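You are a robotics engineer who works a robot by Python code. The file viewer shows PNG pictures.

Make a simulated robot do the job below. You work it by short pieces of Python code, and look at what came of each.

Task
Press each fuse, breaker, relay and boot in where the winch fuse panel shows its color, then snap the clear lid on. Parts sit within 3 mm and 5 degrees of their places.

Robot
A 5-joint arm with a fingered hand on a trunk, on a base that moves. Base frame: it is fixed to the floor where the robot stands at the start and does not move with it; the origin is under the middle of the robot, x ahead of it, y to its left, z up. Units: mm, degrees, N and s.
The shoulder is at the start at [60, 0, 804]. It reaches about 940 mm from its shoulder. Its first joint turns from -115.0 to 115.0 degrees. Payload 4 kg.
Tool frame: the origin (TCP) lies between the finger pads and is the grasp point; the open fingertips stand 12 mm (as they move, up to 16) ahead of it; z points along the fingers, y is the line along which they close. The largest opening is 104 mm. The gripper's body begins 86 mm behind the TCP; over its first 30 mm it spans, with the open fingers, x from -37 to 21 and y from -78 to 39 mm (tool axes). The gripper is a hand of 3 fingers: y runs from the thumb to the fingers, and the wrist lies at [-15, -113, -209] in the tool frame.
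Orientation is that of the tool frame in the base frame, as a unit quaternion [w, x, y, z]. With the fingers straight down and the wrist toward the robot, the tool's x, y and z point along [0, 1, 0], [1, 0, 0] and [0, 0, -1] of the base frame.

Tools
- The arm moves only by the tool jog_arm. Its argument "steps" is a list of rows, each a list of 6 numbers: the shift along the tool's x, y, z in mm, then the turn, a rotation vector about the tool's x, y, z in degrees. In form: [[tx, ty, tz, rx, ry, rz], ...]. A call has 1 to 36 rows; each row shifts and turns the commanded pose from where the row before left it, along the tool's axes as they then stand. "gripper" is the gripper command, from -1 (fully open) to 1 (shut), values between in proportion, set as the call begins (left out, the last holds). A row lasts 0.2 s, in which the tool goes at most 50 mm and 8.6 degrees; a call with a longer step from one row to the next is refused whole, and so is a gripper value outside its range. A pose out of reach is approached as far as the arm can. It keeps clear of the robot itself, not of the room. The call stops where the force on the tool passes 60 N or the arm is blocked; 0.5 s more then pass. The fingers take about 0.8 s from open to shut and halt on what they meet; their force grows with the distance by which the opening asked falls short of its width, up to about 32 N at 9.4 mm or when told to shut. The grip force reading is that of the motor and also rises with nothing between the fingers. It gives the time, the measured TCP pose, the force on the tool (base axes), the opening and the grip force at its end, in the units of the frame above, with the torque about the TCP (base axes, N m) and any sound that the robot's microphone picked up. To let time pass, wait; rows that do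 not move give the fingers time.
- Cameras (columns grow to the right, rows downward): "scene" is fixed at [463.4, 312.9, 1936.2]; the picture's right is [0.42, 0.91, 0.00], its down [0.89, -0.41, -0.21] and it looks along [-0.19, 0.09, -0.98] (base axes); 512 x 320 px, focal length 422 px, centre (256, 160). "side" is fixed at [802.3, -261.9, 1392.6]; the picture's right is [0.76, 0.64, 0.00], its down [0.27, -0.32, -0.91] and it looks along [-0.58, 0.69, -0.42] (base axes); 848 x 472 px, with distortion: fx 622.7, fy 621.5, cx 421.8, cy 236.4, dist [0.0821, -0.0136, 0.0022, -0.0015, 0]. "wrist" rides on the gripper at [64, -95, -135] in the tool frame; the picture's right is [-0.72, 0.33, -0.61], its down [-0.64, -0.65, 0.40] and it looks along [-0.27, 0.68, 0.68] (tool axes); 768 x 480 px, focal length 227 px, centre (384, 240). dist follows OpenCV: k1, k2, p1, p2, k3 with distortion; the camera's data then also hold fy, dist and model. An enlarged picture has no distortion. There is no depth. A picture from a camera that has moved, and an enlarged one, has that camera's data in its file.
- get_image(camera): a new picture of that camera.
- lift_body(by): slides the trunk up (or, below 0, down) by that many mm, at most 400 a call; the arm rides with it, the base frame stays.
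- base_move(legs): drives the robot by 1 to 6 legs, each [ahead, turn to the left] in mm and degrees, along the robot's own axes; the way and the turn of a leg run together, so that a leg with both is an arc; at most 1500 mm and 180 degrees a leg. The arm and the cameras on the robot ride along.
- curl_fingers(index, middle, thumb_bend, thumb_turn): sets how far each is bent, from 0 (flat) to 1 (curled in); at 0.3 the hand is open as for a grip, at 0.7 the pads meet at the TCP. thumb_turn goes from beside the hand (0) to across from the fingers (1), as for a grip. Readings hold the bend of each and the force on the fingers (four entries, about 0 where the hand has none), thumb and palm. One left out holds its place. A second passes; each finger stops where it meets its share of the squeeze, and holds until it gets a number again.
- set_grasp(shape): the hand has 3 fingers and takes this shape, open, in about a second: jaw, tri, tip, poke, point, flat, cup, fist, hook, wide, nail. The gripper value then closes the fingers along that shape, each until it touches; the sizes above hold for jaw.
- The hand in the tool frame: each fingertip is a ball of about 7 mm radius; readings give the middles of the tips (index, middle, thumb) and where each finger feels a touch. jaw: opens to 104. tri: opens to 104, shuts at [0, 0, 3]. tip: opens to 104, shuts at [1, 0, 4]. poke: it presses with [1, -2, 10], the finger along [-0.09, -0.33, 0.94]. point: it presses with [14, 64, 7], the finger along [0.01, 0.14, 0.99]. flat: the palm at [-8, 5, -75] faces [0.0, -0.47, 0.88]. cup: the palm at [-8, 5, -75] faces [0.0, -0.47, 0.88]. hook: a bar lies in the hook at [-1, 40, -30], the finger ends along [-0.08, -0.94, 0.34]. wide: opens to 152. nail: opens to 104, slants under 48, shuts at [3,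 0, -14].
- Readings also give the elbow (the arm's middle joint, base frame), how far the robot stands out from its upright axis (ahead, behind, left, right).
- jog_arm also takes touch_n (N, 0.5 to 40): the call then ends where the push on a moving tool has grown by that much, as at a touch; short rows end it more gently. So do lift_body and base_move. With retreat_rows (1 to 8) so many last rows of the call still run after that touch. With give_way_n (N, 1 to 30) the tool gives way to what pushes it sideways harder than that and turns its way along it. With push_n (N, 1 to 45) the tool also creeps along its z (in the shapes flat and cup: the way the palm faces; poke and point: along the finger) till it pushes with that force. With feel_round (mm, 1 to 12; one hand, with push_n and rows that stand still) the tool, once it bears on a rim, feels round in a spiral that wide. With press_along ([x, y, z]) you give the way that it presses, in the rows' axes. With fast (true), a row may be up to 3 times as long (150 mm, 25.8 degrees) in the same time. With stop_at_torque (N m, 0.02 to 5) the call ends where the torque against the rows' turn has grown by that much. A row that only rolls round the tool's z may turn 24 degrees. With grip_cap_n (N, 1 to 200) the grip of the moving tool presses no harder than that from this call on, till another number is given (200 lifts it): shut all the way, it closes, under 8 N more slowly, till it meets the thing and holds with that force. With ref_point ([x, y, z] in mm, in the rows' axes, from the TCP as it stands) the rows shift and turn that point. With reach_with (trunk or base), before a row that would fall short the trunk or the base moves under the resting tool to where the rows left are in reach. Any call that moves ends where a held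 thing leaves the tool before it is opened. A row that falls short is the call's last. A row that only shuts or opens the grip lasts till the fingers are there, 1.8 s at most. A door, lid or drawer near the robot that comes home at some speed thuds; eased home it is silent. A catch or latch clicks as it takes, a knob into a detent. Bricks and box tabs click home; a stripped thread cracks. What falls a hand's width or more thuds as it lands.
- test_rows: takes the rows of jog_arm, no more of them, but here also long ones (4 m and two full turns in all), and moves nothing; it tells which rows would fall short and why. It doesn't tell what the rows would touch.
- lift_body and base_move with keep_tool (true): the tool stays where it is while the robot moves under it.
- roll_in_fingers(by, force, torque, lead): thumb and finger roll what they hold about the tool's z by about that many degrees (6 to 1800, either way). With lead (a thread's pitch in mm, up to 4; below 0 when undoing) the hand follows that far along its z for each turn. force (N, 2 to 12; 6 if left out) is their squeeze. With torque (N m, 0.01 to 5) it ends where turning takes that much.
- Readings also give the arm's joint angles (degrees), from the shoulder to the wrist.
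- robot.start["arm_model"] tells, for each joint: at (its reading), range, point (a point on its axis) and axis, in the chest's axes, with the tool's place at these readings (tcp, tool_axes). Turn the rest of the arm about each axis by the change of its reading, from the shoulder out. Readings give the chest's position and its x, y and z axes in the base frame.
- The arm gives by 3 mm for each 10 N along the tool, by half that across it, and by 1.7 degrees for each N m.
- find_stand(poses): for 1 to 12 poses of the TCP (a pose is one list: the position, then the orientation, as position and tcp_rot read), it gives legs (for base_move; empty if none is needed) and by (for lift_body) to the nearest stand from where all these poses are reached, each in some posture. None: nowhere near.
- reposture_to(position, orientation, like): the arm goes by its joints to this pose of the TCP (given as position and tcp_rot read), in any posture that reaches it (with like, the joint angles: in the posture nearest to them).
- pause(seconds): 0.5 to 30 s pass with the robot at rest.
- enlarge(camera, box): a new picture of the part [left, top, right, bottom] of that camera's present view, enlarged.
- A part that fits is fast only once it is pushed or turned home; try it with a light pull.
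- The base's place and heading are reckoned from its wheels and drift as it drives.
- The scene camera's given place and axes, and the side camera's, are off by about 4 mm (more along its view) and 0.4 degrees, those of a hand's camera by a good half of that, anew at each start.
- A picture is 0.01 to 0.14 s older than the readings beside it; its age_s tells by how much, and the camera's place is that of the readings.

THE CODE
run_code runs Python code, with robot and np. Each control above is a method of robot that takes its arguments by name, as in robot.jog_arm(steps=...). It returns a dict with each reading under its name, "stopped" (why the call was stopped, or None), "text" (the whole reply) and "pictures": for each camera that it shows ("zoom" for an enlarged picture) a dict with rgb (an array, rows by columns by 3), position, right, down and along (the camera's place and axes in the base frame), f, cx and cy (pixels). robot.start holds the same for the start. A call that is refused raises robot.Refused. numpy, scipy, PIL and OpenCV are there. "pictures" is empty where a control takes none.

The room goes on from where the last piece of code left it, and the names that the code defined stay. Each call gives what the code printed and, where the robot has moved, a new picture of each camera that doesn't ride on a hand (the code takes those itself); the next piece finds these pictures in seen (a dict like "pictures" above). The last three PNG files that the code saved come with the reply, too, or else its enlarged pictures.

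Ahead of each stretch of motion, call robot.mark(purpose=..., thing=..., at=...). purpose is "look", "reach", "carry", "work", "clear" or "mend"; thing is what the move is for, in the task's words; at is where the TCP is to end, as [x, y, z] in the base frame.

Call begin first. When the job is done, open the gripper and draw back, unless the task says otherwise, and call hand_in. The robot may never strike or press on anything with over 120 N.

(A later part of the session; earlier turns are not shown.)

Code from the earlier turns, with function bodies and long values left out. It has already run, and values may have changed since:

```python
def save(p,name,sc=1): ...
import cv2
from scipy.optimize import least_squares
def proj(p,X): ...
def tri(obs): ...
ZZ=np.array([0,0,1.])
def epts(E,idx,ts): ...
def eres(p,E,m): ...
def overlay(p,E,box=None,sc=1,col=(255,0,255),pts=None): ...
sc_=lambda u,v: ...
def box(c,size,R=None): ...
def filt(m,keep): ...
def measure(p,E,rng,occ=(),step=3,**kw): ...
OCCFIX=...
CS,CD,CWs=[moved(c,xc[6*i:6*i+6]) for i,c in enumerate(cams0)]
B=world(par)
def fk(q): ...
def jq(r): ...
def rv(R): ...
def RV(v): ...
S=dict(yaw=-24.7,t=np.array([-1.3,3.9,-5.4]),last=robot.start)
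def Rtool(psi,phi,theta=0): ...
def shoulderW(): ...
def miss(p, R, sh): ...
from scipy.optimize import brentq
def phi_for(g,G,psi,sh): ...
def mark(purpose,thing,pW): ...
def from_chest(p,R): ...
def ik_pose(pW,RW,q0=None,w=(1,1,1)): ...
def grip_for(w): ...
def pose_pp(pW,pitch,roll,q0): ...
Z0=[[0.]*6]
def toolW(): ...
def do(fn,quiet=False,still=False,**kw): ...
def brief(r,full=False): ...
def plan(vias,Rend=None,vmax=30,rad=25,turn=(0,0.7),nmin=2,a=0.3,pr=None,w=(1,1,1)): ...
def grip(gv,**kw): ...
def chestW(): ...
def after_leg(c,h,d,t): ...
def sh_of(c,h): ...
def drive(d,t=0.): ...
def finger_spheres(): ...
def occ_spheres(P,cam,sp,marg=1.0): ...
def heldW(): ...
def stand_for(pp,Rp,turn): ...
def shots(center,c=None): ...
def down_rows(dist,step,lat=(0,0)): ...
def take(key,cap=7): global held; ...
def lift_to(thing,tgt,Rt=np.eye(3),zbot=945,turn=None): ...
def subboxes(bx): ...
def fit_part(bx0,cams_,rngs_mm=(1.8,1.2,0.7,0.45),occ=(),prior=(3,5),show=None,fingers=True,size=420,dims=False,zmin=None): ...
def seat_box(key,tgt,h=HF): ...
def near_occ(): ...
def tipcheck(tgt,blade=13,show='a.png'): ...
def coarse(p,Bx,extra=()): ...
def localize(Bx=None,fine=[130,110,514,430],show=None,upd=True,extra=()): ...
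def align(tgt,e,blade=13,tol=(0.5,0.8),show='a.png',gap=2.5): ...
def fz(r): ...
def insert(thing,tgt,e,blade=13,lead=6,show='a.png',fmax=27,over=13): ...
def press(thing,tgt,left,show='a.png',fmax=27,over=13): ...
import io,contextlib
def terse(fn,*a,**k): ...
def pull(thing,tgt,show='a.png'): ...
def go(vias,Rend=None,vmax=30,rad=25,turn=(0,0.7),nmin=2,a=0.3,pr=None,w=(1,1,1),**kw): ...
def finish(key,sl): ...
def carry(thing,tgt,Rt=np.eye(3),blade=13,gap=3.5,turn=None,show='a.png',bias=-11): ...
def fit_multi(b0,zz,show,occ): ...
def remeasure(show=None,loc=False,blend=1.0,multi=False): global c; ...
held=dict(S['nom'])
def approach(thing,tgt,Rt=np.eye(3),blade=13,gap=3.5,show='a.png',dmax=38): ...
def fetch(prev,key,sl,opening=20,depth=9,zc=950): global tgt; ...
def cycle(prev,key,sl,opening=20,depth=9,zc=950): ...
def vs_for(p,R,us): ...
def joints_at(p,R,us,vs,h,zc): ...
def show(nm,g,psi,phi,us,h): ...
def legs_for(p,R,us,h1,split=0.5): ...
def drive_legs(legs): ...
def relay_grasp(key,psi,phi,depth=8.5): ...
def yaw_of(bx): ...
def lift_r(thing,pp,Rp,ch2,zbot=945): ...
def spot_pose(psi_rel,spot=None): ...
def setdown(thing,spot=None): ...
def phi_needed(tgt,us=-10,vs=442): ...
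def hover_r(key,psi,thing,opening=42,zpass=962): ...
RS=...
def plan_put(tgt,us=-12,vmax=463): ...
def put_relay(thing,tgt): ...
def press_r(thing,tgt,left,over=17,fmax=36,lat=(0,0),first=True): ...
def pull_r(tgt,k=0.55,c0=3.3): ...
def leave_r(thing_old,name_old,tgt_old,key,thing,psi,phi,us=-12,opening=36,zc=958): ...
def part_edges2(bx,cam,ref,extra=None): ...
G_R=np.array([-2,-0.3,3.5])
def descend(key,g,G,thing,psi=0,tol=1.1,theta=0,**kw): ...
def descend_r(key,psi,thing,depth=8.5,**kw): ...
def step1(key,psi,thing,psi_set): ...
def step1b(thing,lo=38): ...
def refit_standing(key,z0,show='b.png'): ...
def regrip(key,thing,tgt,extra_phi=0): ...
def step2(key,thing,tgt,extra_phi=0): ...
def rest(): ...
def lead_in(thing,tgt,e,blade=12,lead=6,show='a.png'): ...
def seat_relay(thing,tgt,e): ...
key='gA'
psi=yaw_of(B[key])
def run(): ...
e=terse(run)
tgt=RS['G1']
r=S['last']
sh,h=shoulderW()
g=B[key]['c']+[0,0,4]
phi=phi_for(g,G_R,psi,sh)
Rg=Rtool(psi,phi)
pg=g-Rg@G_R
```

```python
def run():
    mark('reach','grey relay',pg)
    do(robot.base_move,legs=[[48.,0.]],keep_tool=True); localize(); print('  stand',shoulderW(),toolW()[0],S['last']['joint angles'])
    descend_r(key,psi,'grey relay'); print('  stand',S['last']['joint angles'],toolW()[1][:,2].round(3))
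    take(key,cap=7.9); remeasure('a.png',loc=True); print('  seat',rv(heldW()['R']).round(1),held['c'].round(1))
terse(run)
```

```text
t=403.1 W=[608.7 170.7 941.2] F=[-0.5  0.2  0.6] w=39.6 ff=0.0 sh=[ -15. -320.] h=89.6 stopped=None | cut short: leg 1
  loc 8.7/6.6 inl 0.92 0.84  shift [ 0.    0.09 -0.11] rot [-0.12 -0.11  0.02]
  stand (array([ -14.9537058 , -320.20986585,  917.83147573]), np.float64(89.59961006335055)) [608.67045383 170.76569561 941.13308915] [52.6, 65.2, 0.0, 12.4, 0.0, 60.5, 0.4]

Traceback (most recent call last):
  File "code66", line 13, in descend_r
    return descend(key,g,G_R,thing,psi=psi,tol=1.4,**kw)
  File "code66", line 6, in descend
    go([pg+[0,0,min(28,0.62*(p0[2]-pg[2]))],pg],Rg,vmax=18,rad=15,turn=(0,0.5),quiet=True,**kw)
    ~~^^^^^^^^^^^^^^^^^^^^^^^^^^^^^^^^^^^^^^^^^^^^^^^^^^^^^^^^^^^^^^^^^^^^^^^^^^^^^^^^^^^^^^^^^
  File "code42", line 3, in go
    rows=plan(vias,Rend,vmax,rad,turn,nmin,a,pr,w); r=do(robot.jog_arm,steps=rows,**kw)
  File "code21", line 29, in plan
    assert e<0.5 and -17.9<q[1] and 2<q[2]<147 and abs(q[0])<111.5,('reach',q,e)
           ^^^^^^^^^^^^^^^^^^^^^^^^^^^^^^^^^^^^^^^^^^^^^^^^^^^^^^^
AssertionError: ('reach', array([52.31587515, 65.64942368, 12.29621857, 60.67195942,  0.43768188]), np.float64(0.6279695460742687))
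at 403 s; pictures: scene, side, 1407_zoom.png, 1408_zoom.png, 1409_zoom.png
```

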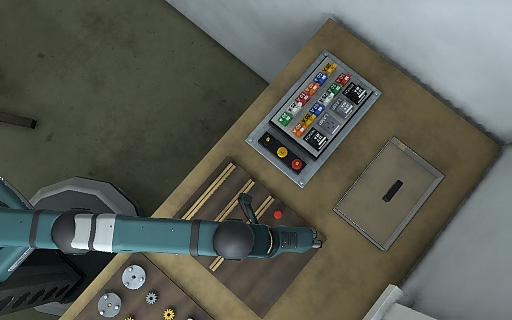

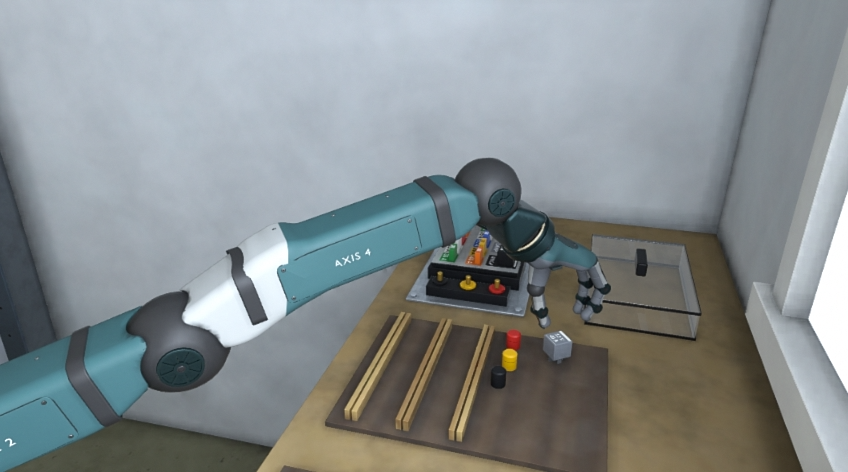

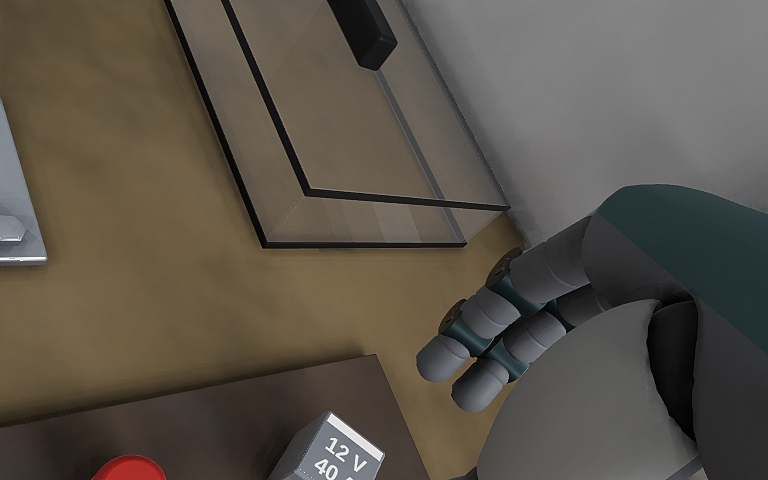

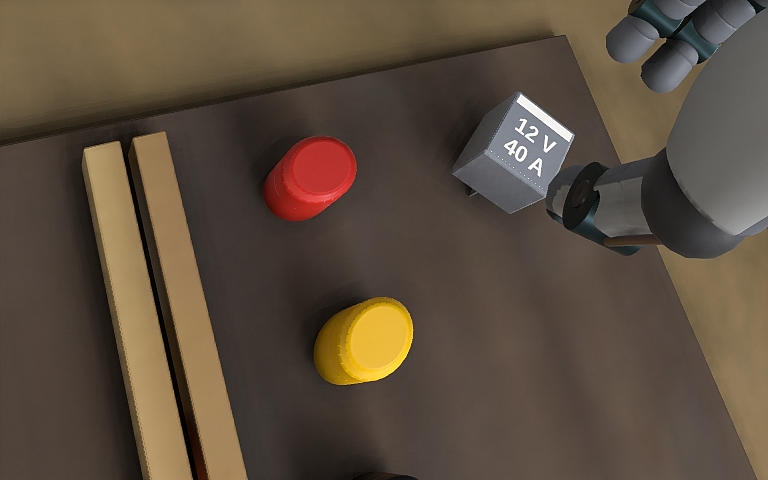

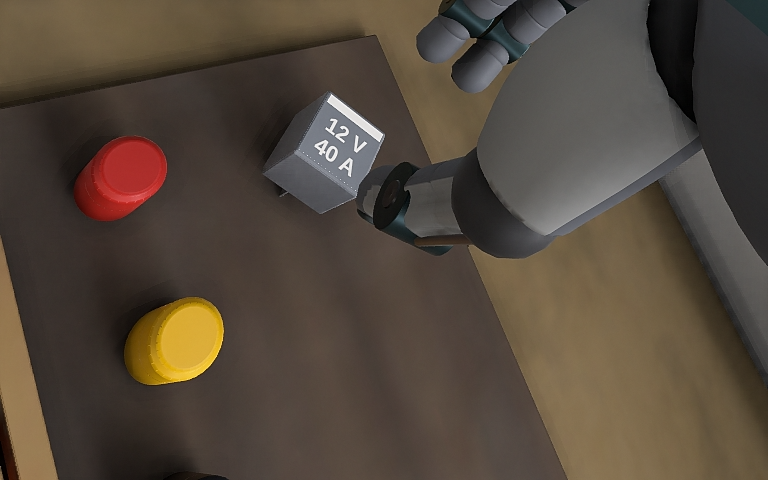

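```python
def run():
    mark('reach','grey relay',pg); drive(48.); localize()
    g=B[key]['c']+[0,0,4]; sh,h=shoulderW(); phi=phi_for(g,G_R,psi,sh); Rg=Rtool(psi,phi); pg_=g-Rg@G_R
    go([pg_+[0,0,32]],Rg,vmax=22,turn=(0.3,1),quiet=True); localize(); print('  stand',shoulderW(),toolW()[0],S['last']['joint angles'])
    descend_r(key,psi,'grey relay'); print('  stand',S['last']['joint angles'],toolW()[1][:,2].round(3))
    take(key,cap=7.9); remeasure('a.png',loc=True); print('  seat',rv(heldW()['R']).round(1),held['c'].round(1))
terse(run)
```

```text
leg asked/odom [48.   0.  47.6 -0. ]
  stand (array([ -15.03783576, -272.80337185,  920.57728071]), np.float64(89.63237041483107)) [604.13506428 177.43645667 926.58766917] [54.6, 55.6, 0.0, 31.1, 0.0, 56.7, 
  phi -1.6 at grasp, off [ 0.28  0.49 -0.44]
  stand [54.7, 53.3, 0.0, 40.5, 0.0, 49.1, -2.6] [ 0.018 -0.025 -1.   ]
  seat [ 1.1  1.2 36.9] [-0.7 -1.3  7.8]
at 408 s; pictures: scene, side, a.png
```

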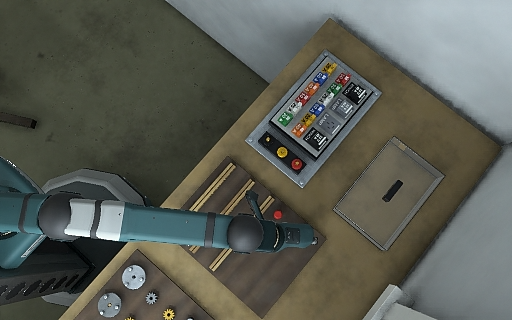

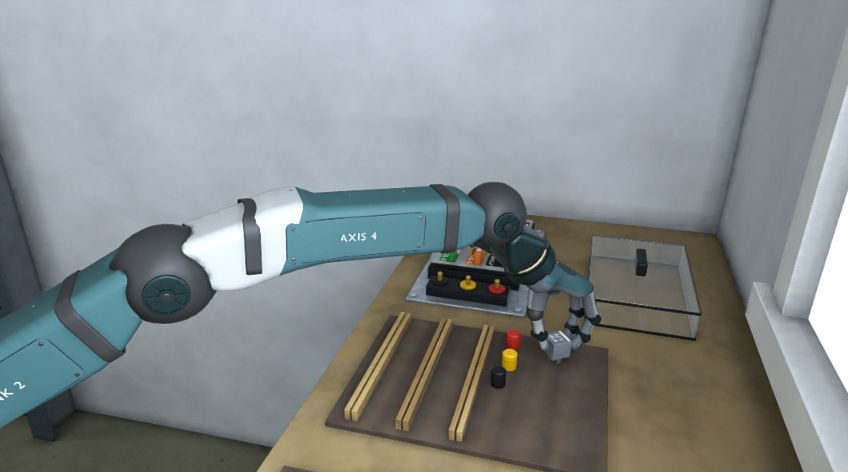

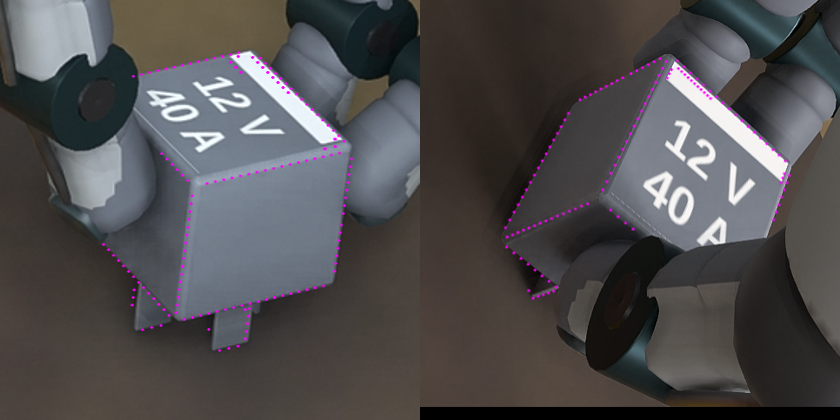

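```python
def put_relay(thing,tgt):
    pp,Rp,legs,ch2=plan_put(tgt); lift_r(thing,pp,Rp,ch2,zbot=940)
    remeasure('a.png',loc=True,blend=0.7,multi=True); pp,Rp,legs,ch2=plan_put(tgt)
    drive_legs(legs); remeasure('a.png',loc=True,blend=0.8,multi=True)
    return approach(thing,tgt,blade=12,gap=3.5,dmax=30)
tgt=RS['G1']; held=dict(S['nom']); held['c']=held['c']+[0,-0.5,0]
e=terse(put_relay,'grey relay',tgt); print(rv(heldW()['R']).round(1))
```

```text
stand [ -8. 462. 920.] [[732.3, 0.0]]
  stand [ -9. 463. 921.] [[733.4, 0.0]]
   legs asked [[733.4, 0.0]]
  stand cut by 12.7
  stand off by 22
  aim rot left [ 2.43 -0.    0.19]
  TIP off [-0.32 -1.23  3.9 ]
[ 3.1 -0.4  0.4]
at 418 s; pictures: scene, side, a.png
```

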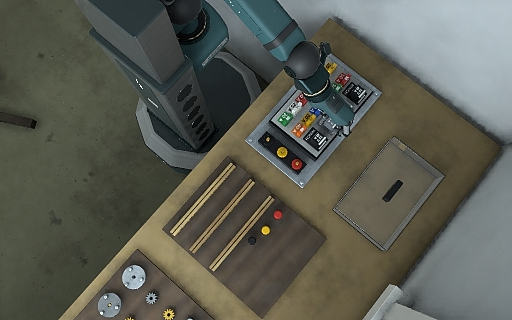

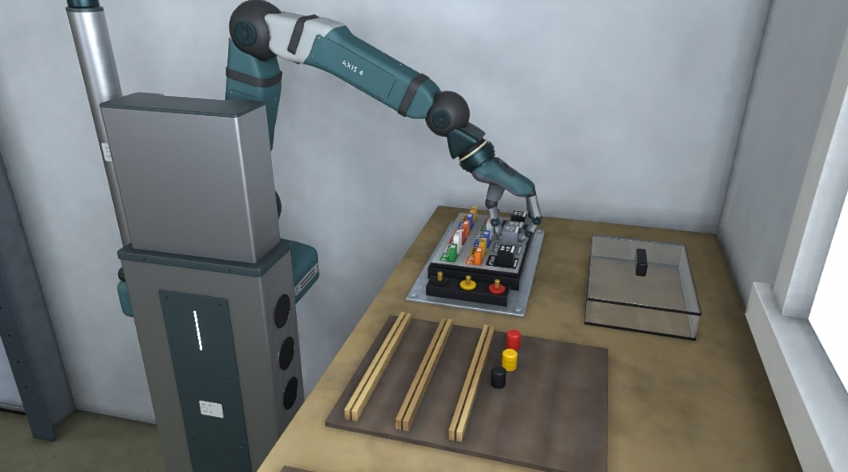

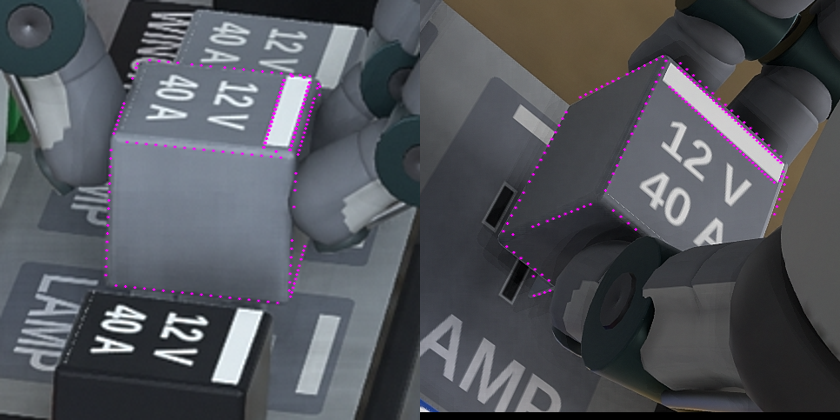

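```python
def seat_relay(thing,tgt,e):
    e=align(tgt,e,blade=12,tol=(0.8,0.8),gap=2.4); assert abs(e[0])<0.85 and abs(e[1])<0.85
    left=lead_in(thing,tgt,e); assert left<9.9,'not in'
    left,snap=press_r(thing,tgt,left-fz(S['last'])*0.4+0.4,lat=(0,0.8)); assert snap and left<1.0
    pull_r(tgt,c0=3.3)
terse(seat_relay,'grey relay',tgt,e)
```

```text
TIP off [ 0.05 -0.01  2.42]
  LEFT 8.8 F [-0.5, 0.8, 4.2] seat [-0.1 -1. ] [ 3.7 -0.6  0.4]
t=421.8 W=[503.2 454.3 908.5] F=[-1.3  4.4 31.7] w=22.0 ff=32.1 sh=[-17. 448.] h=90.6 stopped=None | heard: snap
  LEFT 0.8 snap True seat [ 0.1 -0.4] [ 1.7 -0.3 -1.1]
  PULL -6.2 N, left 0.7 seat [ 0.1 -0.2] [ 1.9 -0.5 -1.7]
at 423 s; pictures: scene, side, a.png
```

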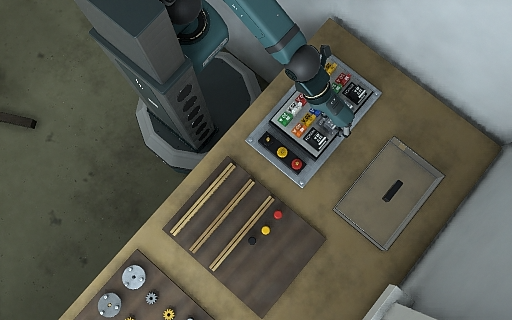

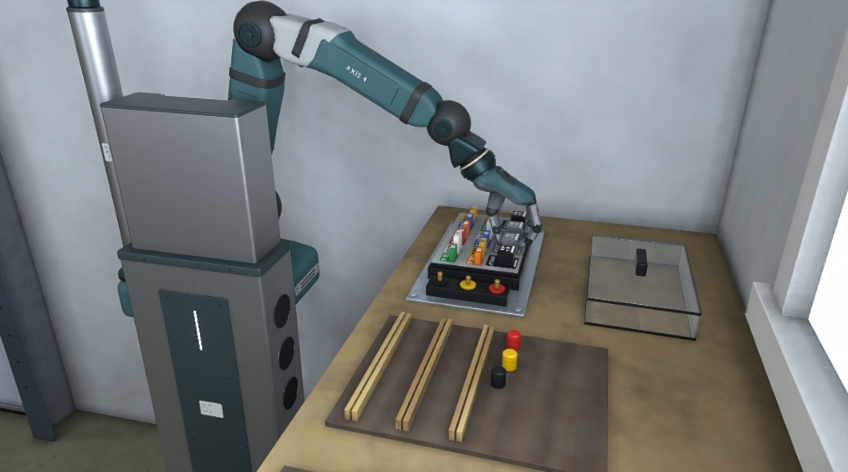

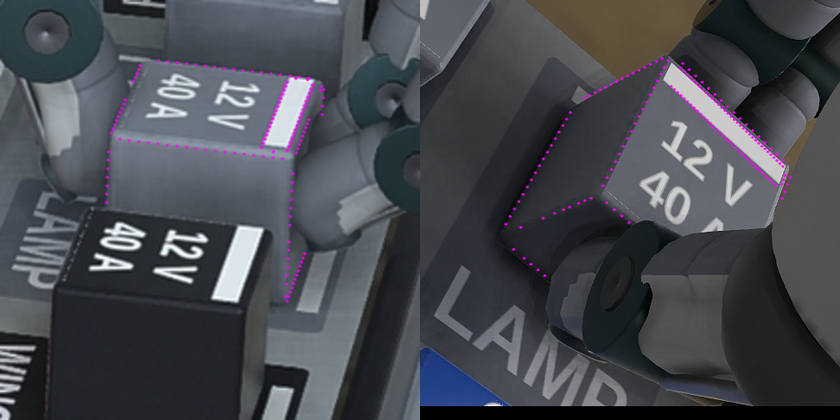

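```python
def cyl_edges(c_,ax,r,h,cam,ref,rt=2.5,top=True,bottom=True,seam=None):
    # c_: centre, ax: unit axis; ref=(c,ax) fixes which edges are used
    def frame(c_,ax):
        e=cam-c_; z=e@ax; x=e-z*ax; d=np.linalg.norm(x); x=x/d; return x,np.cross(ax,x),np.arctan2(z,d),d
    x,y,el,d=frame(c_,ax); E=[]; k=r/d
    for s_ in(-1,1):
        o=r*(k*x+s_*np.sqrt(1-k*k)*y); E.append((c_+o-ax*(h/2-1),c_+o+ax*(h/2-rt-0.5)))
    P=lambda a_,rr,z: c_+rr*(np.cos(a_)*x+np.sin(a_)*y)+ax*z
    A=np.radians(np.arange(-70,70,10.)); da=np.radians(10)
    if bottom: E+=[(P(a_,r-.15,-h/2+.15),P(a_+da,r-.15,-h/2+.15)) for a_ in A]
    if seam is not None: E+=[(P(a_,r,seam),P(a_+da,r,seam)) for a_ in A]
    if top:
        def Q(a_):   # far silhouette of the rounded rim
            t=np.arctan2(-np.cos(a_)*np.cos(el),np.sin(el)); return P(a_,r-rt+rt*np.cos(t),h/2-rt+rt*np.sin(t))
        E+=[(Q(a_+np.pi),Q(a_+da+np.pi)) for a_ in np.radians(np.arange(-80,80,10.))]
    return E
def fit_cyl(c0,ax0,dims,cams_,rngs=(2.2,1.5,0.9,0.6,0.45),free=False,fingers=True,show=None,occ=(),ptilt=4,size=420,**kw):
    sp=finger_spheres(); x=np.zeros(8 if free else 5)
    mk=lambda x:(c0+x[:3],RV([x[3],x[4],0])@ax0,np.array(dims)+(x[5:8] if free else 0))
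    def ed(x,cam):
        c_,ax,d=mk(x); return cyl_edges(c_,ax,d[0],d[1],cam,None,rt=d[2],**kw)
    for rg in rngs:
        ms=[];scs=[]
        for c in cams_:
            sc=c['f']/((c0-c['position'])@c['along']); E=ed(x,c['position']); m=measure(c,E,max(2,rg*sc),occ,step=0.7,thr=1.8,sig=1.1)
            if fingers: m=filt(m,~occ_spheres(epts(E,m['idx'],m['ts'])[0],c['position'],sp,marg=1.0))
            ms.append(m);scs.append(sc)
        f=lambda x: np.concatenate([eres(c,ed(x,c['position']),m)/sc for c,m,sc in zip(cams_,ms,scs)]+[x[:3]*0.1,x[3:5]*0.3/ptilt,x[5:]*0.3])
        s=least_squares(f,x,loss='cauchy',f_scale=max(0.12,rg/4)); x=s.x
    inl=(np.abs(s.fun[:-len(x)])<0.25).mean(); print('  cyl d',x.round(2),[len(m['idx']) for m in ms],'inl %.2f'%inl)
    if show:
        ims=[]
        for c,m,sc in zip(cams_,ms,scs):
            u_,v_=proj(c,c0+[0,0,-5])[0]; hw=28*sc; k=size/2/hw; bb=[int(u_-hw),int(v_-hw),int(u_+hw),int(v_+hw)]
            A=overlay(c,[],bb,k); P,_=epts(ed(x,c['position']),m['idx'],m['ts'])
            for q in ((proj(c,P)-bb[:2])*k)[::2]: cv2.circle(A,(int(q[0]*16-8),int(q[1]*16-8)),12,(0,255,255),-1,cv2.LINE_AA,4)
            ims.append(cv2.resize(A,(size,size)))
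        save(np.hstack(ims),show)
    return mk(x)+(inl,)
BOOT={};STUD={}
for k,p in dict(K=(535.5,99.1),Y=(544.3,140.4),R=(542.7,190.3)).items():
    o=fit_cyl(np.r_[np.array(p)+[0.3,0.5],875],ZZ,(10,24,2.5),[CD,CS],free=True,fingers=False,ptilt=0.05,show='a.png' if k=='Y' else None); print(k,o[0].round(2),o[2].round(2)); BOOT[k]=o
for k,p in dict(K=(401.5,319.3),Y=(449.5,319.3),R=(497.5,319.3)).items():
    o=fit_cyl(np.r_[p,889.5],ZZ,(4,15,0.8),[CD,CS],rngs=(1.2,.9,.6,.45),free=True,fingers=False,ptilt=0.05,show='b.png' if k=='Y' else None); print(k,o[0].round(2),o[2].round(2)); STUD[k]=o
sd=lambda u,v:(1550+u/1.4,150+v/1.4)
for nm,o in dict(fl=(sc_(500,41),sd(153,119)),fr=(sc_(868,329),sd(911,200)),nr=(sc_(450,870),sd(1040,772)),nl=(sc_(75,563),sd(109,648)),nlb=(sc_(51,573),sd(82,869)),
                 hfl=(sc_(528,357),sd(516,236)),hfr=(sc_(566,384),sd(594,241)),hnr=(sc_(462,517),sd(605,367)),hnl=(sc_(423,489),sd(522,361))).items():
    X,r=tri([(CS,o[0]),(CD,o[1])]);print(nm,X.round(1),np.round(r,2))
```

```text
cyl d [ 0.27  0.36  0.12  0.   -0.   -0.04 -0.75  0.2 ] [114, 114] inl 0.88
K [536.07  99.96 875.12] [ 9.96 23.25  2.7 ]
  cyl d [ 0.09  0.5   0.23 -0.   -0.    0.01 -0.41  0.12] [105, 114] inl 1.00
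Y [544.69 141.4  875.23] [10.01 23.59  2.62]
  cyl d [ 0.3  -0.04  0.3  -0.   -0.01 -0.02  0.11  1.33] [103, 111] inl 0.94
R [543.3  190.76 875.3 ] [ 9.98 24.11  3.83]
  cyl d [-0.01 -0.    0.73 -0.   -0.   -0.01 -1.3  -0.01] [92, 92] inl 1.00
K [401.49 319.3  890.23] [ 3.99 13.7   0.79]
  cyl d [ 0.1  -0.55  1.1   0.   -0.   -0.01 -0.79  0.68] [90, 90] inl 0.72
Y [449.6  318.75 890.6 ] [ 3.99 14.21  1.48]
  cyl d [ 0.01  0.35 -0.74  0.   -0.   -0.28  1.75  0.  ] [87, 97] inl 0.67
R [497.51 319.65 888.76] [ 3.72 16.75  0.8 ]
fl [639.8 531.5 902.7] [0.1 0.1]
fr [797.5 531.2 903.1] [0.13 0.13]
nr [797.7 292.3 902.7] [0.04 0.04]
nl [639.5 291.2 903.4] [0.29 0.29]
nlb [639.5 291.9 855.5] [0.03 0.03]
hfl [710.8 439.7 926.2] [0.11 0.11]
hfr [725.8 440.5 926.7] [0.04 0.04]
hnr [725.7 381.9 927.5] [0.27 0.27]
hnl [710.5 381.1 927.1] [0.13 0.13]
at 423 s; pictures: a.png, b.png
```

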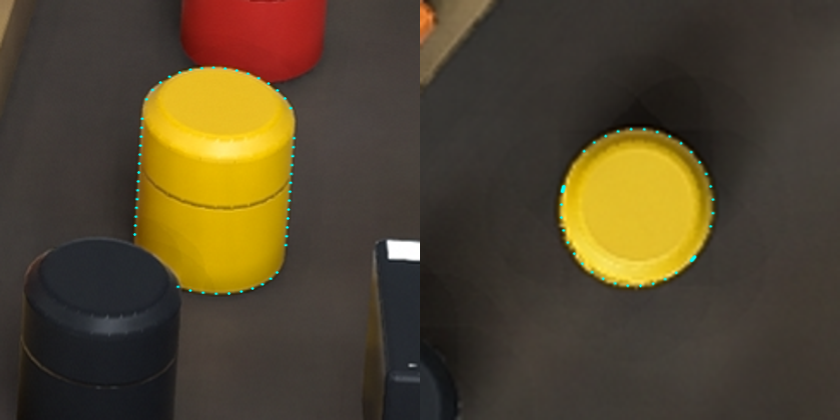

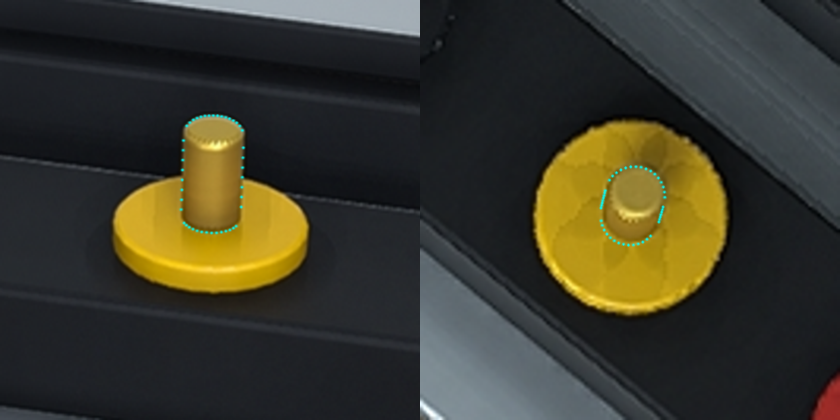

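```python
G_B=np.array([-2.2,0.2,3.5]); BD=(10.,24.,2.7)
BP=dict(K=np.array([536.07,99.96,875.]),Y=np.array([544.69,141.4,875.]),R=np.array([543.3,190.8,875.]))
SP=dict(K=np.array([401.5,319.3,883.]),Y=np.array([449.5,319.3,883.]),R=np.array([497.5,319.3,883.]))
BN=dict(K='black boot',Y='yellow boot',R='red boot')
def psi_for(g,G,phi,sh): return brentq(lambda ps: miss(np.array(g)-Rtool(ps,phi)@G,Rtool(ps,phi),sh),-75,60)
def boot_grasp(k,phi):
    g=BP[k]+[0,0,3.0]; ps=psi_for(g,G_B,phi,shoulderW()[0]); R=Rtool(ps,phi); return g,ps,g-R@G_B,R
def run():
    seat_box('rG1',RS['G1'],held['h']); p0=toolW()[0]; mark('clear','grey relay',np.r_[p0[:2],952])
    do(robot.jog_arm,steps=Z0+plan([np.r_[p0[:2],952]],None,vmax=22),gripper=grip_for(34),grip_cap_n=200,quiet=True); S['tool']=S['goal']
    c,h=chestW(); t=82-h; d=brentq(lambda d: sh_of(*after_leg(c,h,d,t))[1]-363,-300,100)
    mark('reach',BN['K'],BP['K']+[0,0,7]); drive(d,t); localize()
    g,ps,pg,Rg=boot_grasp('K',12); print('  stand',ps,ik_pose(pg,Rg)[0].round(1)); p0=toolW()[0]
    go([np.r_[pg[:2]*.9+p0[:2]*.1,945],pg+[0,0,36]],Rg,vmax=42,rad=50,turn=(0,0.9),gripper=grip_for(30),quiet=True); localize(show='a.png')
    print('  stand',S['last']['fingertips'])
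terse(run)
```

```text
leg asked/odom [-84.7  -8.5 -81.9  -8.3]
  stand -43.579500560887645 [110.3  20.6  98.1  22.7  19.4]
  stand [[6.1, 21.5, 2.4], [-11.3, 21.7, 4.1], [0.7, -23.1, 3.0]]
at 430 s; pictures: scene, side, a.png
```

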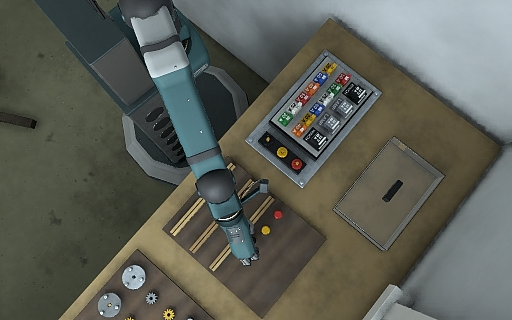

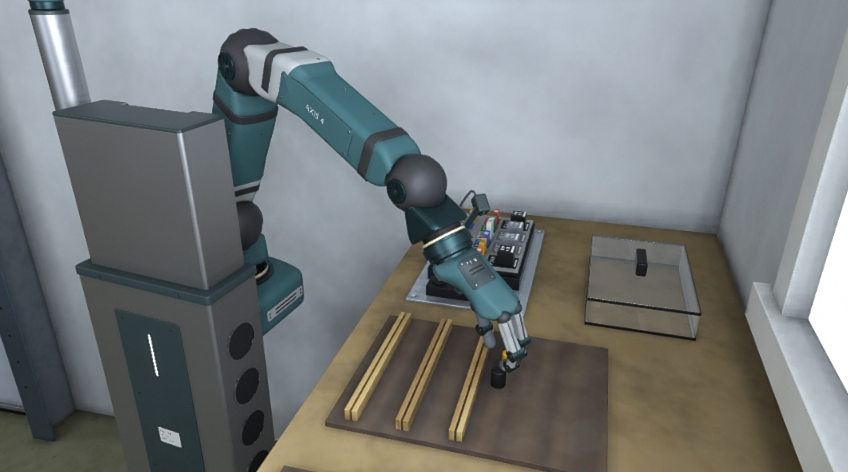

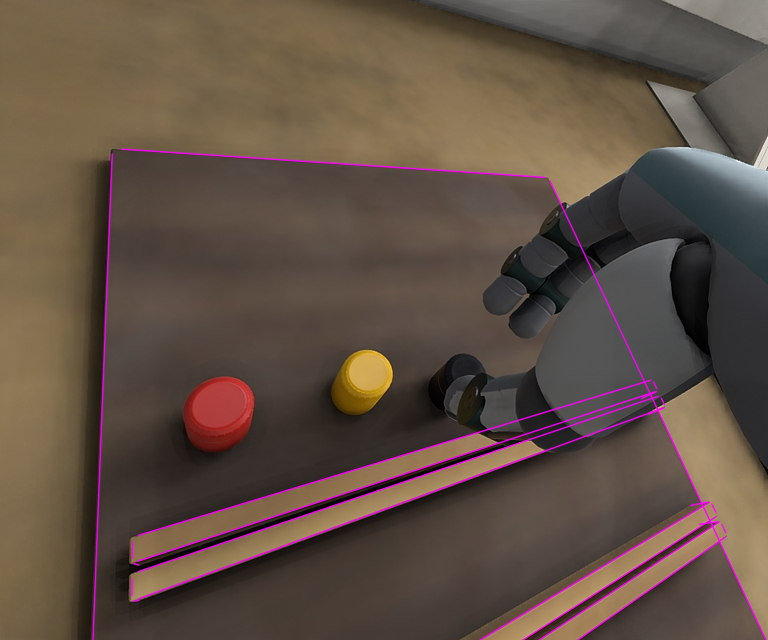

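```python
def boot_take(k,phi,opening=None,dz=0):
    global hb
    g,ps,pg,Rg=boot_grasp(k,phi); pg=pg+[0,0,dz]; mark('reach',BN[k],pg); kw={} if opening is None else dict(gripper=grip_for(opening))
    go([pg+[0,0,22],pg],Rg,vmax=16,rad=12,turn=(0,0.5),**kw); localize(); e=pg-toolW()[0]; print('  at grasp, off',e.round(2))
    if np.hypot(e[0],e[1])>1.8: go([toolW()[0]+e*0.8],None,vmax=3,nmin=1,quiet=True); localize()
    grip(1,grip_cap_n=7); p,R=toolW(); hb=dict(c=R.T@(BP[k]-p),ax=R.T@ZZ); print('  seat',S['last']['fingertips'],S['last']['finger forces'])
def boot_measure(show='a.png',occ=()):
    global hb
    c=localize(); p,R=toolW(); c0=p+R@hb['c']; zz=shots(c0,c); best=None
    for d in[(0,0,0),(0,1.8,0),(0,-1.8,0),(1.8,0,0),(-1.8,0,0)]:
        with contextlib.redirect_stdout(io.StringIO()) as o: r_=fit_cyl(c0+R@np.array(d),R@hb['ax'],BD,zz,occ=occ)
        n=sum(eval('['+o.getvalue().split('[')[2].split(']')[0]+']'))*r_[3]
        if best is None or n>best[0]: best=(n,r_)
    c_,ax,d,inl=fit_cyl(best[1][0],best[1][1],BD,zz,rngs=(0.8,.6,.45),show=show,occ=occ); hb=dict(c=R.T@(c_-p),ax=R.T@ax)
    print('  seat boot c',c_.round(2),'axis deg',np.degrees(ax[:2]).round(1),'in hand',hb['c'].round(1),'inl %.2f'%inl); return c_,ax
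def boot_aim(k,gap):
    T_=SP[k]+[0,0,14+gap]; tip=hb['c']-12*hb['ax']; p0,R0=toolW(); q0,_=ik_pose(p0,R0,jq(S['last'])); dR=pose_pp(p0,q0[1:4].sum(),q0[4],q0)[0].T@R0
    def f(q):
        p,R=from_chest(*fk(q)); R=R@dR; return np.r_[(p+R@tip-T_)*5,np.degrees((R@hb['ax'])[:2])]
    s=least_squares(f,q0); p,R=from_chest(*fk(s.x)); R=R@dR; return T_-R@tip,R
def boot_carry(k):
    p,R=boot_aim(k,16); p0=toolW()[0]; mark('carry',BN[k],p-[0,0,30])
    go([np.r_[p0[:2],p[2]+2],p],R,vmax=36,rad=26,turn=(0.15,0.9),quiet=True); return boot_measure()
def run():
    boot_take('K',12,opening=26,dz=1.2); return boot_carry('K')
terse(run)
```

```text
at grasp, off [-0.66 -0.39 -0.09]
  seat [[5.2, 13.5, 3.6], [-11.3, 14.2, 3.7], [-0.3, -13.8, 3.1]] [3.1, 2.6, 0.1, 0.0, 5.6, 0.1]
  seat boot c [399.84 319.14 923.93] axis deg [-0.9 -1.8] in hand [-3.8  0.4  6.9] inl 0.93
at 436 s; pictures: scene, side, a.png
```

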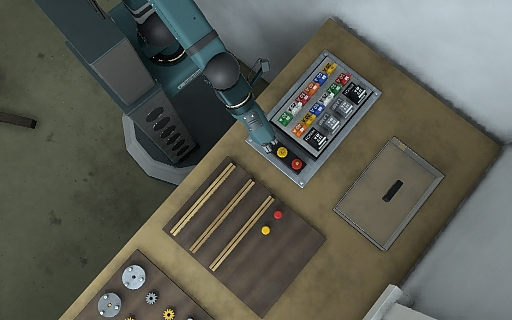

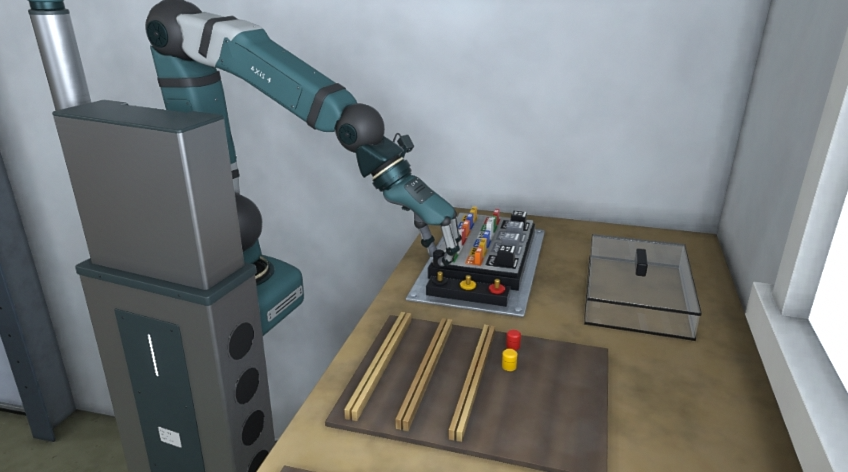

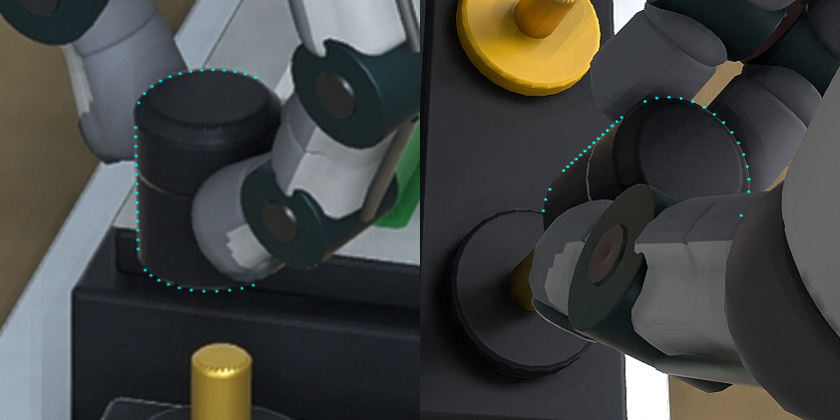

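```python
def boot_on(k):
    p,R=boot_aim(k,2.5); go([p+[0,0,5],p],R,vmax=8,rad=5,turn=(0,0.6),quiet=True); c_,ax=boot_measure(); e=c_-12*ax-SP[k]-[0,0,14]; print('  TIP off',e.round(2))
    if np.hypot(e[0],e[1])>1.1:
        go([toolW()[0]-np.r_[e[:2],0]],None,vmax=3,nmin=1,quiet=True); c_,ax=boot_measure(); e=c_-12*ax-SP[k]-[0,0,14]; print('  TIP off',e.round(2))
    assert np.hypot(e[0],e[1])<1.3
    mark('work',BN[k],toolW()[0]-[0,0,e[2]+14])
    r=do(robot.jog_arm,steps=down_rows(e[2]+8,3,lat=-0.8*e[:2]),touch_n=5,quiet=True); c_,ax=boot_measure(); left=c_[2]-12-883; print('  LEFT %.1f'%left,r['wrist_force']); return left
left=terse(boot_on,'K')
```

```text
seat boot c [400.98 318.99 910.84] axis deg [ 0.7 -0.9] in hand [-3.8  0.3  6.9] inl 0.86
  TIP off [-0.67 -0.12  1.85]
t=438.0 W=[403.8 321.7 913.9] F=[-0.8  1.  -0.7] w=9.5 ff=6.6 sh=[-12. 367.] h=82.1 stopped=stopped in row 4: the force on the tool changed by as much as was asked; the c
  seat boot c [401.55 319.17 905.75] axis deg [-0.3 -1.5] in hand [-4.3 -0.4  7.3] inl 0.80
  LEFT 10.8 [-1.1, 0.6, -0.7]
at 438 s; pictures: scene, side, a.png
```

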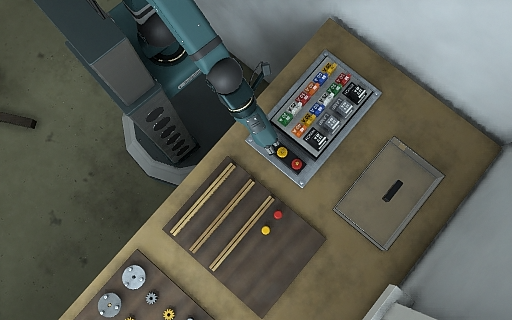

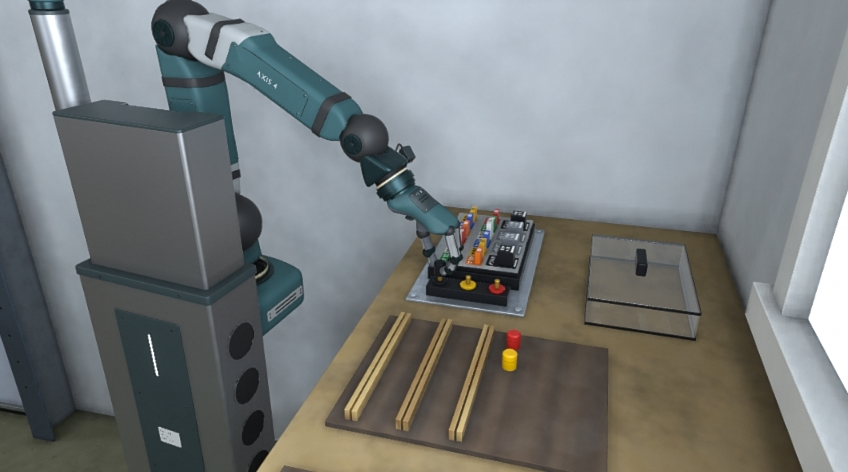

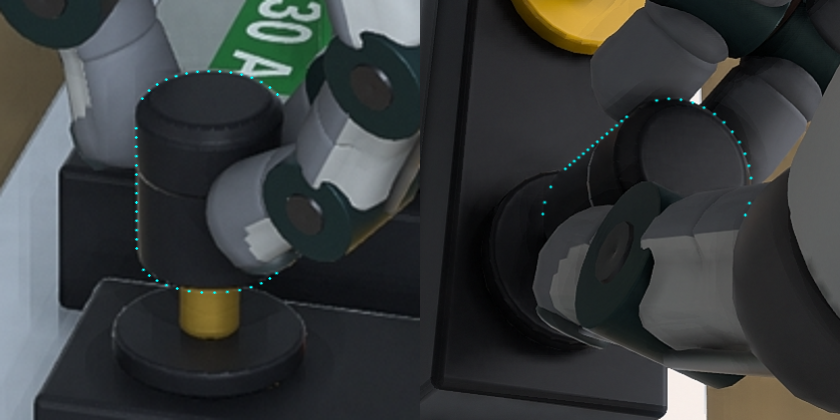

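```python
def boot_press(k,left,over=12,fmax=26):
    r=do(robot.jog_arm,steps=Z0+down_rows(left+over,3),touch_n=fmax,grip_cap_n=24); snap='heard' in r['text']; hb['c']=hb['c']+[0,0,-1.2]
    c_,ax=boot_measure(); left=c_[2]-12-883; print('  LEFT %.1f'%left,'snap',snap,r['fingertips']); return left,snap
left,snap=terse(boot_press,'K',left); brief(S['last'])
```

```text
t=440.2 W=[402.6 322.3 900.4] F=[ 0.1  6.6 18.5] w=10.4 ff=23.9 sh=[-14. 365.] h=82.1 stopped=None | heard: snap
  seat boot c [401.56 319.44 895.14] axis deg [ 1.9 -1. ] in hand [-4.3 -1.1  4.1] inl 0.83
  LEFT 0.1 snap True [[6.3, 7.7, 2.3], [-11.3, 12.1, 2.8], [2.9, -13.4, 2.7]]
t=440.2 W=[403.9 322.2 899.9] F=[ 0.1  6.6 18.5] w=10.4 ff=23.9 sh=[-13. 364.] h=82.2 stopped=None | heard: snap
at 440 s; pictures: scene, side, a.png
```

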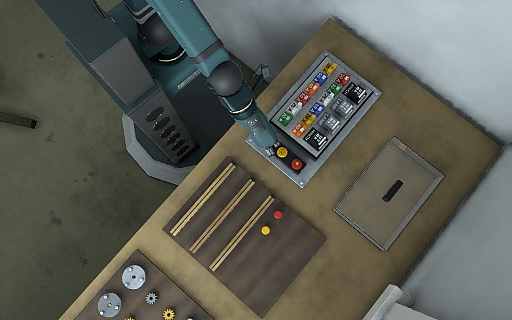

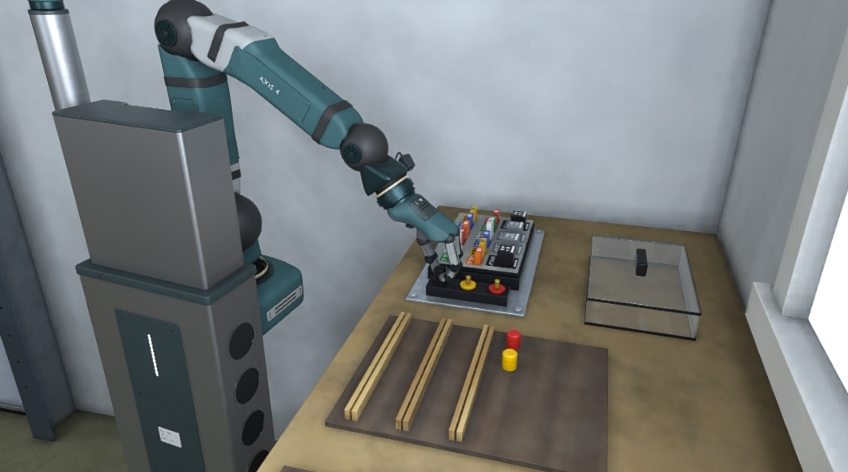

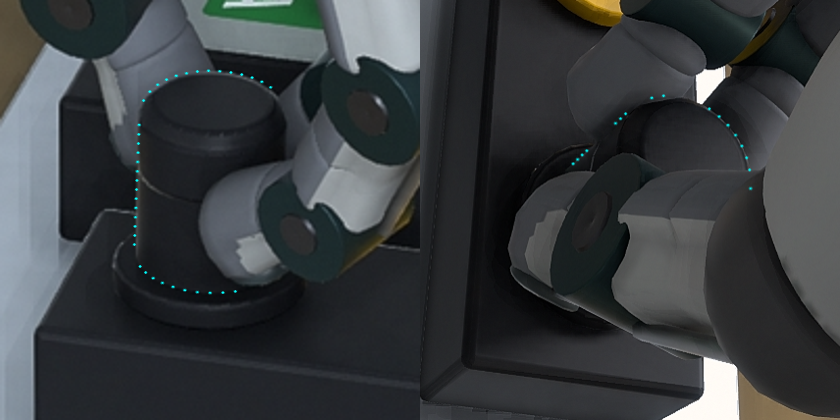

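```python
def boot_pull(k):
    F=fz(S['last']); r=do(robot.jog_arm,steps=down_rows(-(F*0.55+2.4),-5),quiet=True); hb['c']=hb['c']+[0,0,1]
    c_,ax=boot_measure(); left=c_[2]-12-883; print('  PULL %.1f left %.1f'%(fz(r),left)); assert left<1.0
def boot_next(prev,k,phi):
    OCCFIX[:]=[b_ for b_ in OCCFIX if np.linalg.norm(b_['c'][:2]-BP[prev][:2])>5]+[box(SP[prev]+[0,0,12],[21,21,24])]
    g,ps,pg,Rg=boot_grasp(k,phi); p0=toolW()[0]; mark('clear',BN[prev],np.r_[p0[:2],934])
    rows=Z0+plan([np.r_[p0[:2],944],np.r_[pg[:2]*.88+p0[:2]*.12,938],pg+[0,0,36]],Rg,vmax=34,rad=20,turn=(0.15,0.9))
    do(robot.jog_arm,steps=rows[:4],gripper=grip_for(27),grip_cap_n=200,quiet=True) if False else None
    mark('reach',BN[k],pg)
    do(robot.jog_arm,steps=rows,gripper=grip_for(27),grip_cap_n=200,quiet=True); S['tool']=S['goal']; localize()
def boot_cycle(prev,k,phi):
    boot_next(prev,k,phi); boot_take(k,phi,dz=0.5); boot_carry(k); left=boot_on(k); assert left<12.3
    left,snap=boot_press(k,left-max(0,fz(S['last']))*0.4); assert snap and left<0.9; boot_pull(k)
def run():
    boot_pull('K'); boot_cycle('K','Y',8)
terse(run)
```

```text
seat boot c [401.59 319.11 895.17] axis deg [0.2 4. ] in hand [-4.8 -0.4  6. ] inl 0.80
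  PULL -3.0 left 0.2
  at grasp, off [-1.76 -3.59 -0.19]
  seat [[5.5, 11.1, 4.3], [-10.5, 12.3, 4.6], [-0.8, -18.2, 3.6]] [0.8, 0.8, 0.0, 0.0, 1.7, 0.0]
  seat boot c [448.21 319.12 924.58] axis deg [-0.6 -1.1] in hand [-3.7 -2.3  6.6] inl 0.97
  seat boot c [447.81 320.65 911.95] axis deg [ 0.4 -0.6] in hand [-3.8 -2.3  6.5] inl 0.90
  TIP off [-1.76  1.46  2.95]
  seat boot c [449.87 318.41 911.62] axis deg [ 0.7 -0.8] in hand [-3.8 -2.4  6.5] inl 0.92
  TIP off [ 0.21 -0.72  2.62]
  seat boot c [449.95 319.39 901.93] axis deg [ 1.5 -1.6] in hand [-3.9 -2.4  6.7] inl 0.79
  LEFT 6.9 [0.3, -0.4, 0.4]
t=456.6 W=[454.9 322.8 898.1] F=[-0.2  6.7 15.1] w=10.4 ff=24.1 sh=[-12. 367.] h=82.1 stopped=None | heard: snap
  seat boot c [450.38 315.18 891.09] axis deg [-2.  10.8] in hand [-8.6 -1.4  4.8] inl 0.77
  LEFT -3.9 snap True [[8.5, 4.1, 2.3], [-11.4, 10.2, 2.9], [3.2, -15.5, 2.3]]
  seat boot c [450.57 314.17 891.6 ] axis deg [-2.  11.7] in hand [-9.3  0.1  6.3] inl 0.78
  PULL -0.6 left -3.4
at 457 s; pictures: scene, side, a.png
```

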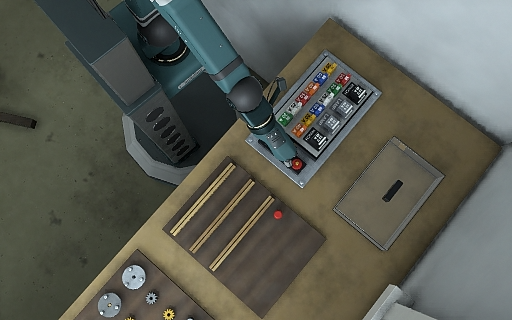

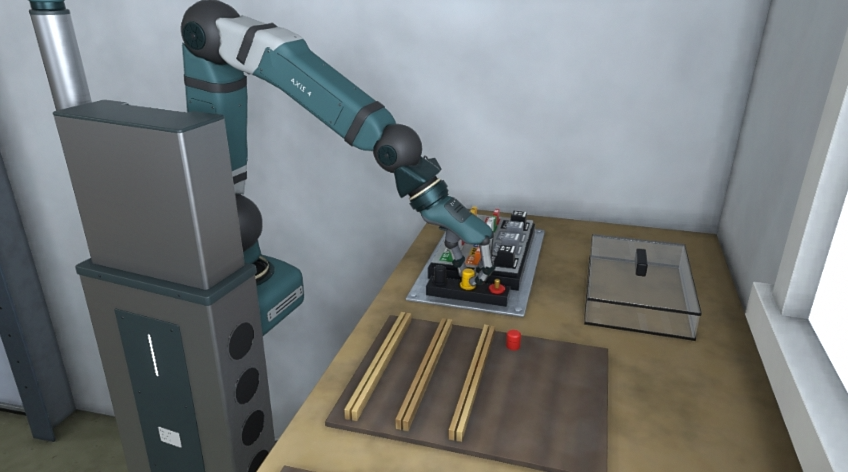

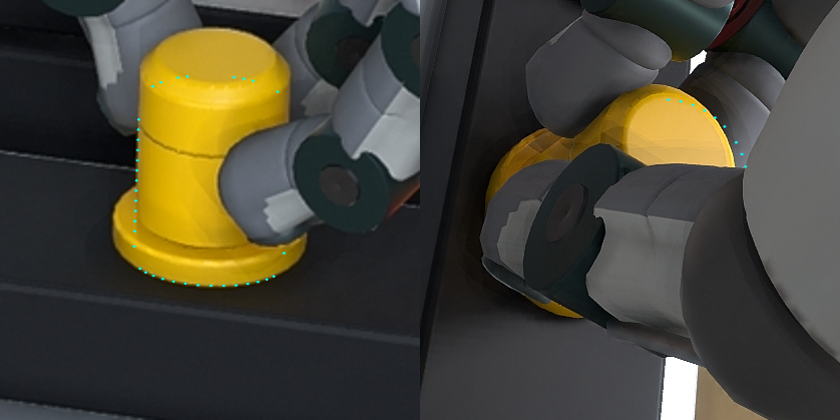

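```python
def boot_seat(k):
    c=localize(); zz=shots(SP[k]+[0,0,12],c); c_,ax,d,inl=fit_cyl(SP[k]+[0,0,12],ZZ,BD,zz,rngs=(1.4,.9,.6,.45),show='a.png',ptilt=2)
    left=c_[2]-12-883; print('  seat',(c_-SP[k])[:2].round(1),'LEFT %.1f'%left,np.degrees(ax[:2]).round(1),'inl %.2f'%inl); return left,inl
def run():
    r=do(robot.jog_arm,steps=down_rows(-1.5,-3)); print('  PULL',r['wrist_force']); left,inl=boot_seat('Y'); assert abs(left)<1 and inl>0.7
    boot_next('Y','R',8); boot_take('R',8,dz=1.0); boot_carry('R'); return boot_on('R')
left=terse(run)
```

```text
PULL [-2.1, 7.9, -4.1]
  seat [0.  0.4] LEFT 0.2 [0.4 1.9] inl 0.90
  at grasp, off [-0.86 -0.13 -0.22]
  seat [[5.7, 10.5, 4.8], [-9.8, 14.4, 2.3], [0.1, -15.6, 3.3]] [2.1, 1.1, 0.0, 0.1, 3.3, 0.0]
  seat boot c [496.42 317.71 925.92] axis deg [ 0.3 -3.1] in hand [-4.4 -0.7  7.5] inl 0.92
  seat boot c [497.75 320.62 911.33] axis deg [ 0.9 -0.6] in hand [-4.4 -0.8  7.4] inl 0.92
  TIP off [0.06 1.43 2.34]
  seat boot c [497.02 319.62 911.18] axis deg [-0.3 -0.3] in hand [-4.3 -1.2  7.6] inl 0.93
  TIP off [-0.42  0.38  2.18]
  seat boot c [497.22 319.67 900.05] axis deg [0.2 1.4] in hand [-4.1 -1.3  7.6] inl 0.81
  LEFT 5.1 [1.3, 0.5, 1.1]
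at 469 s; pictures: scene, side, a.png
```

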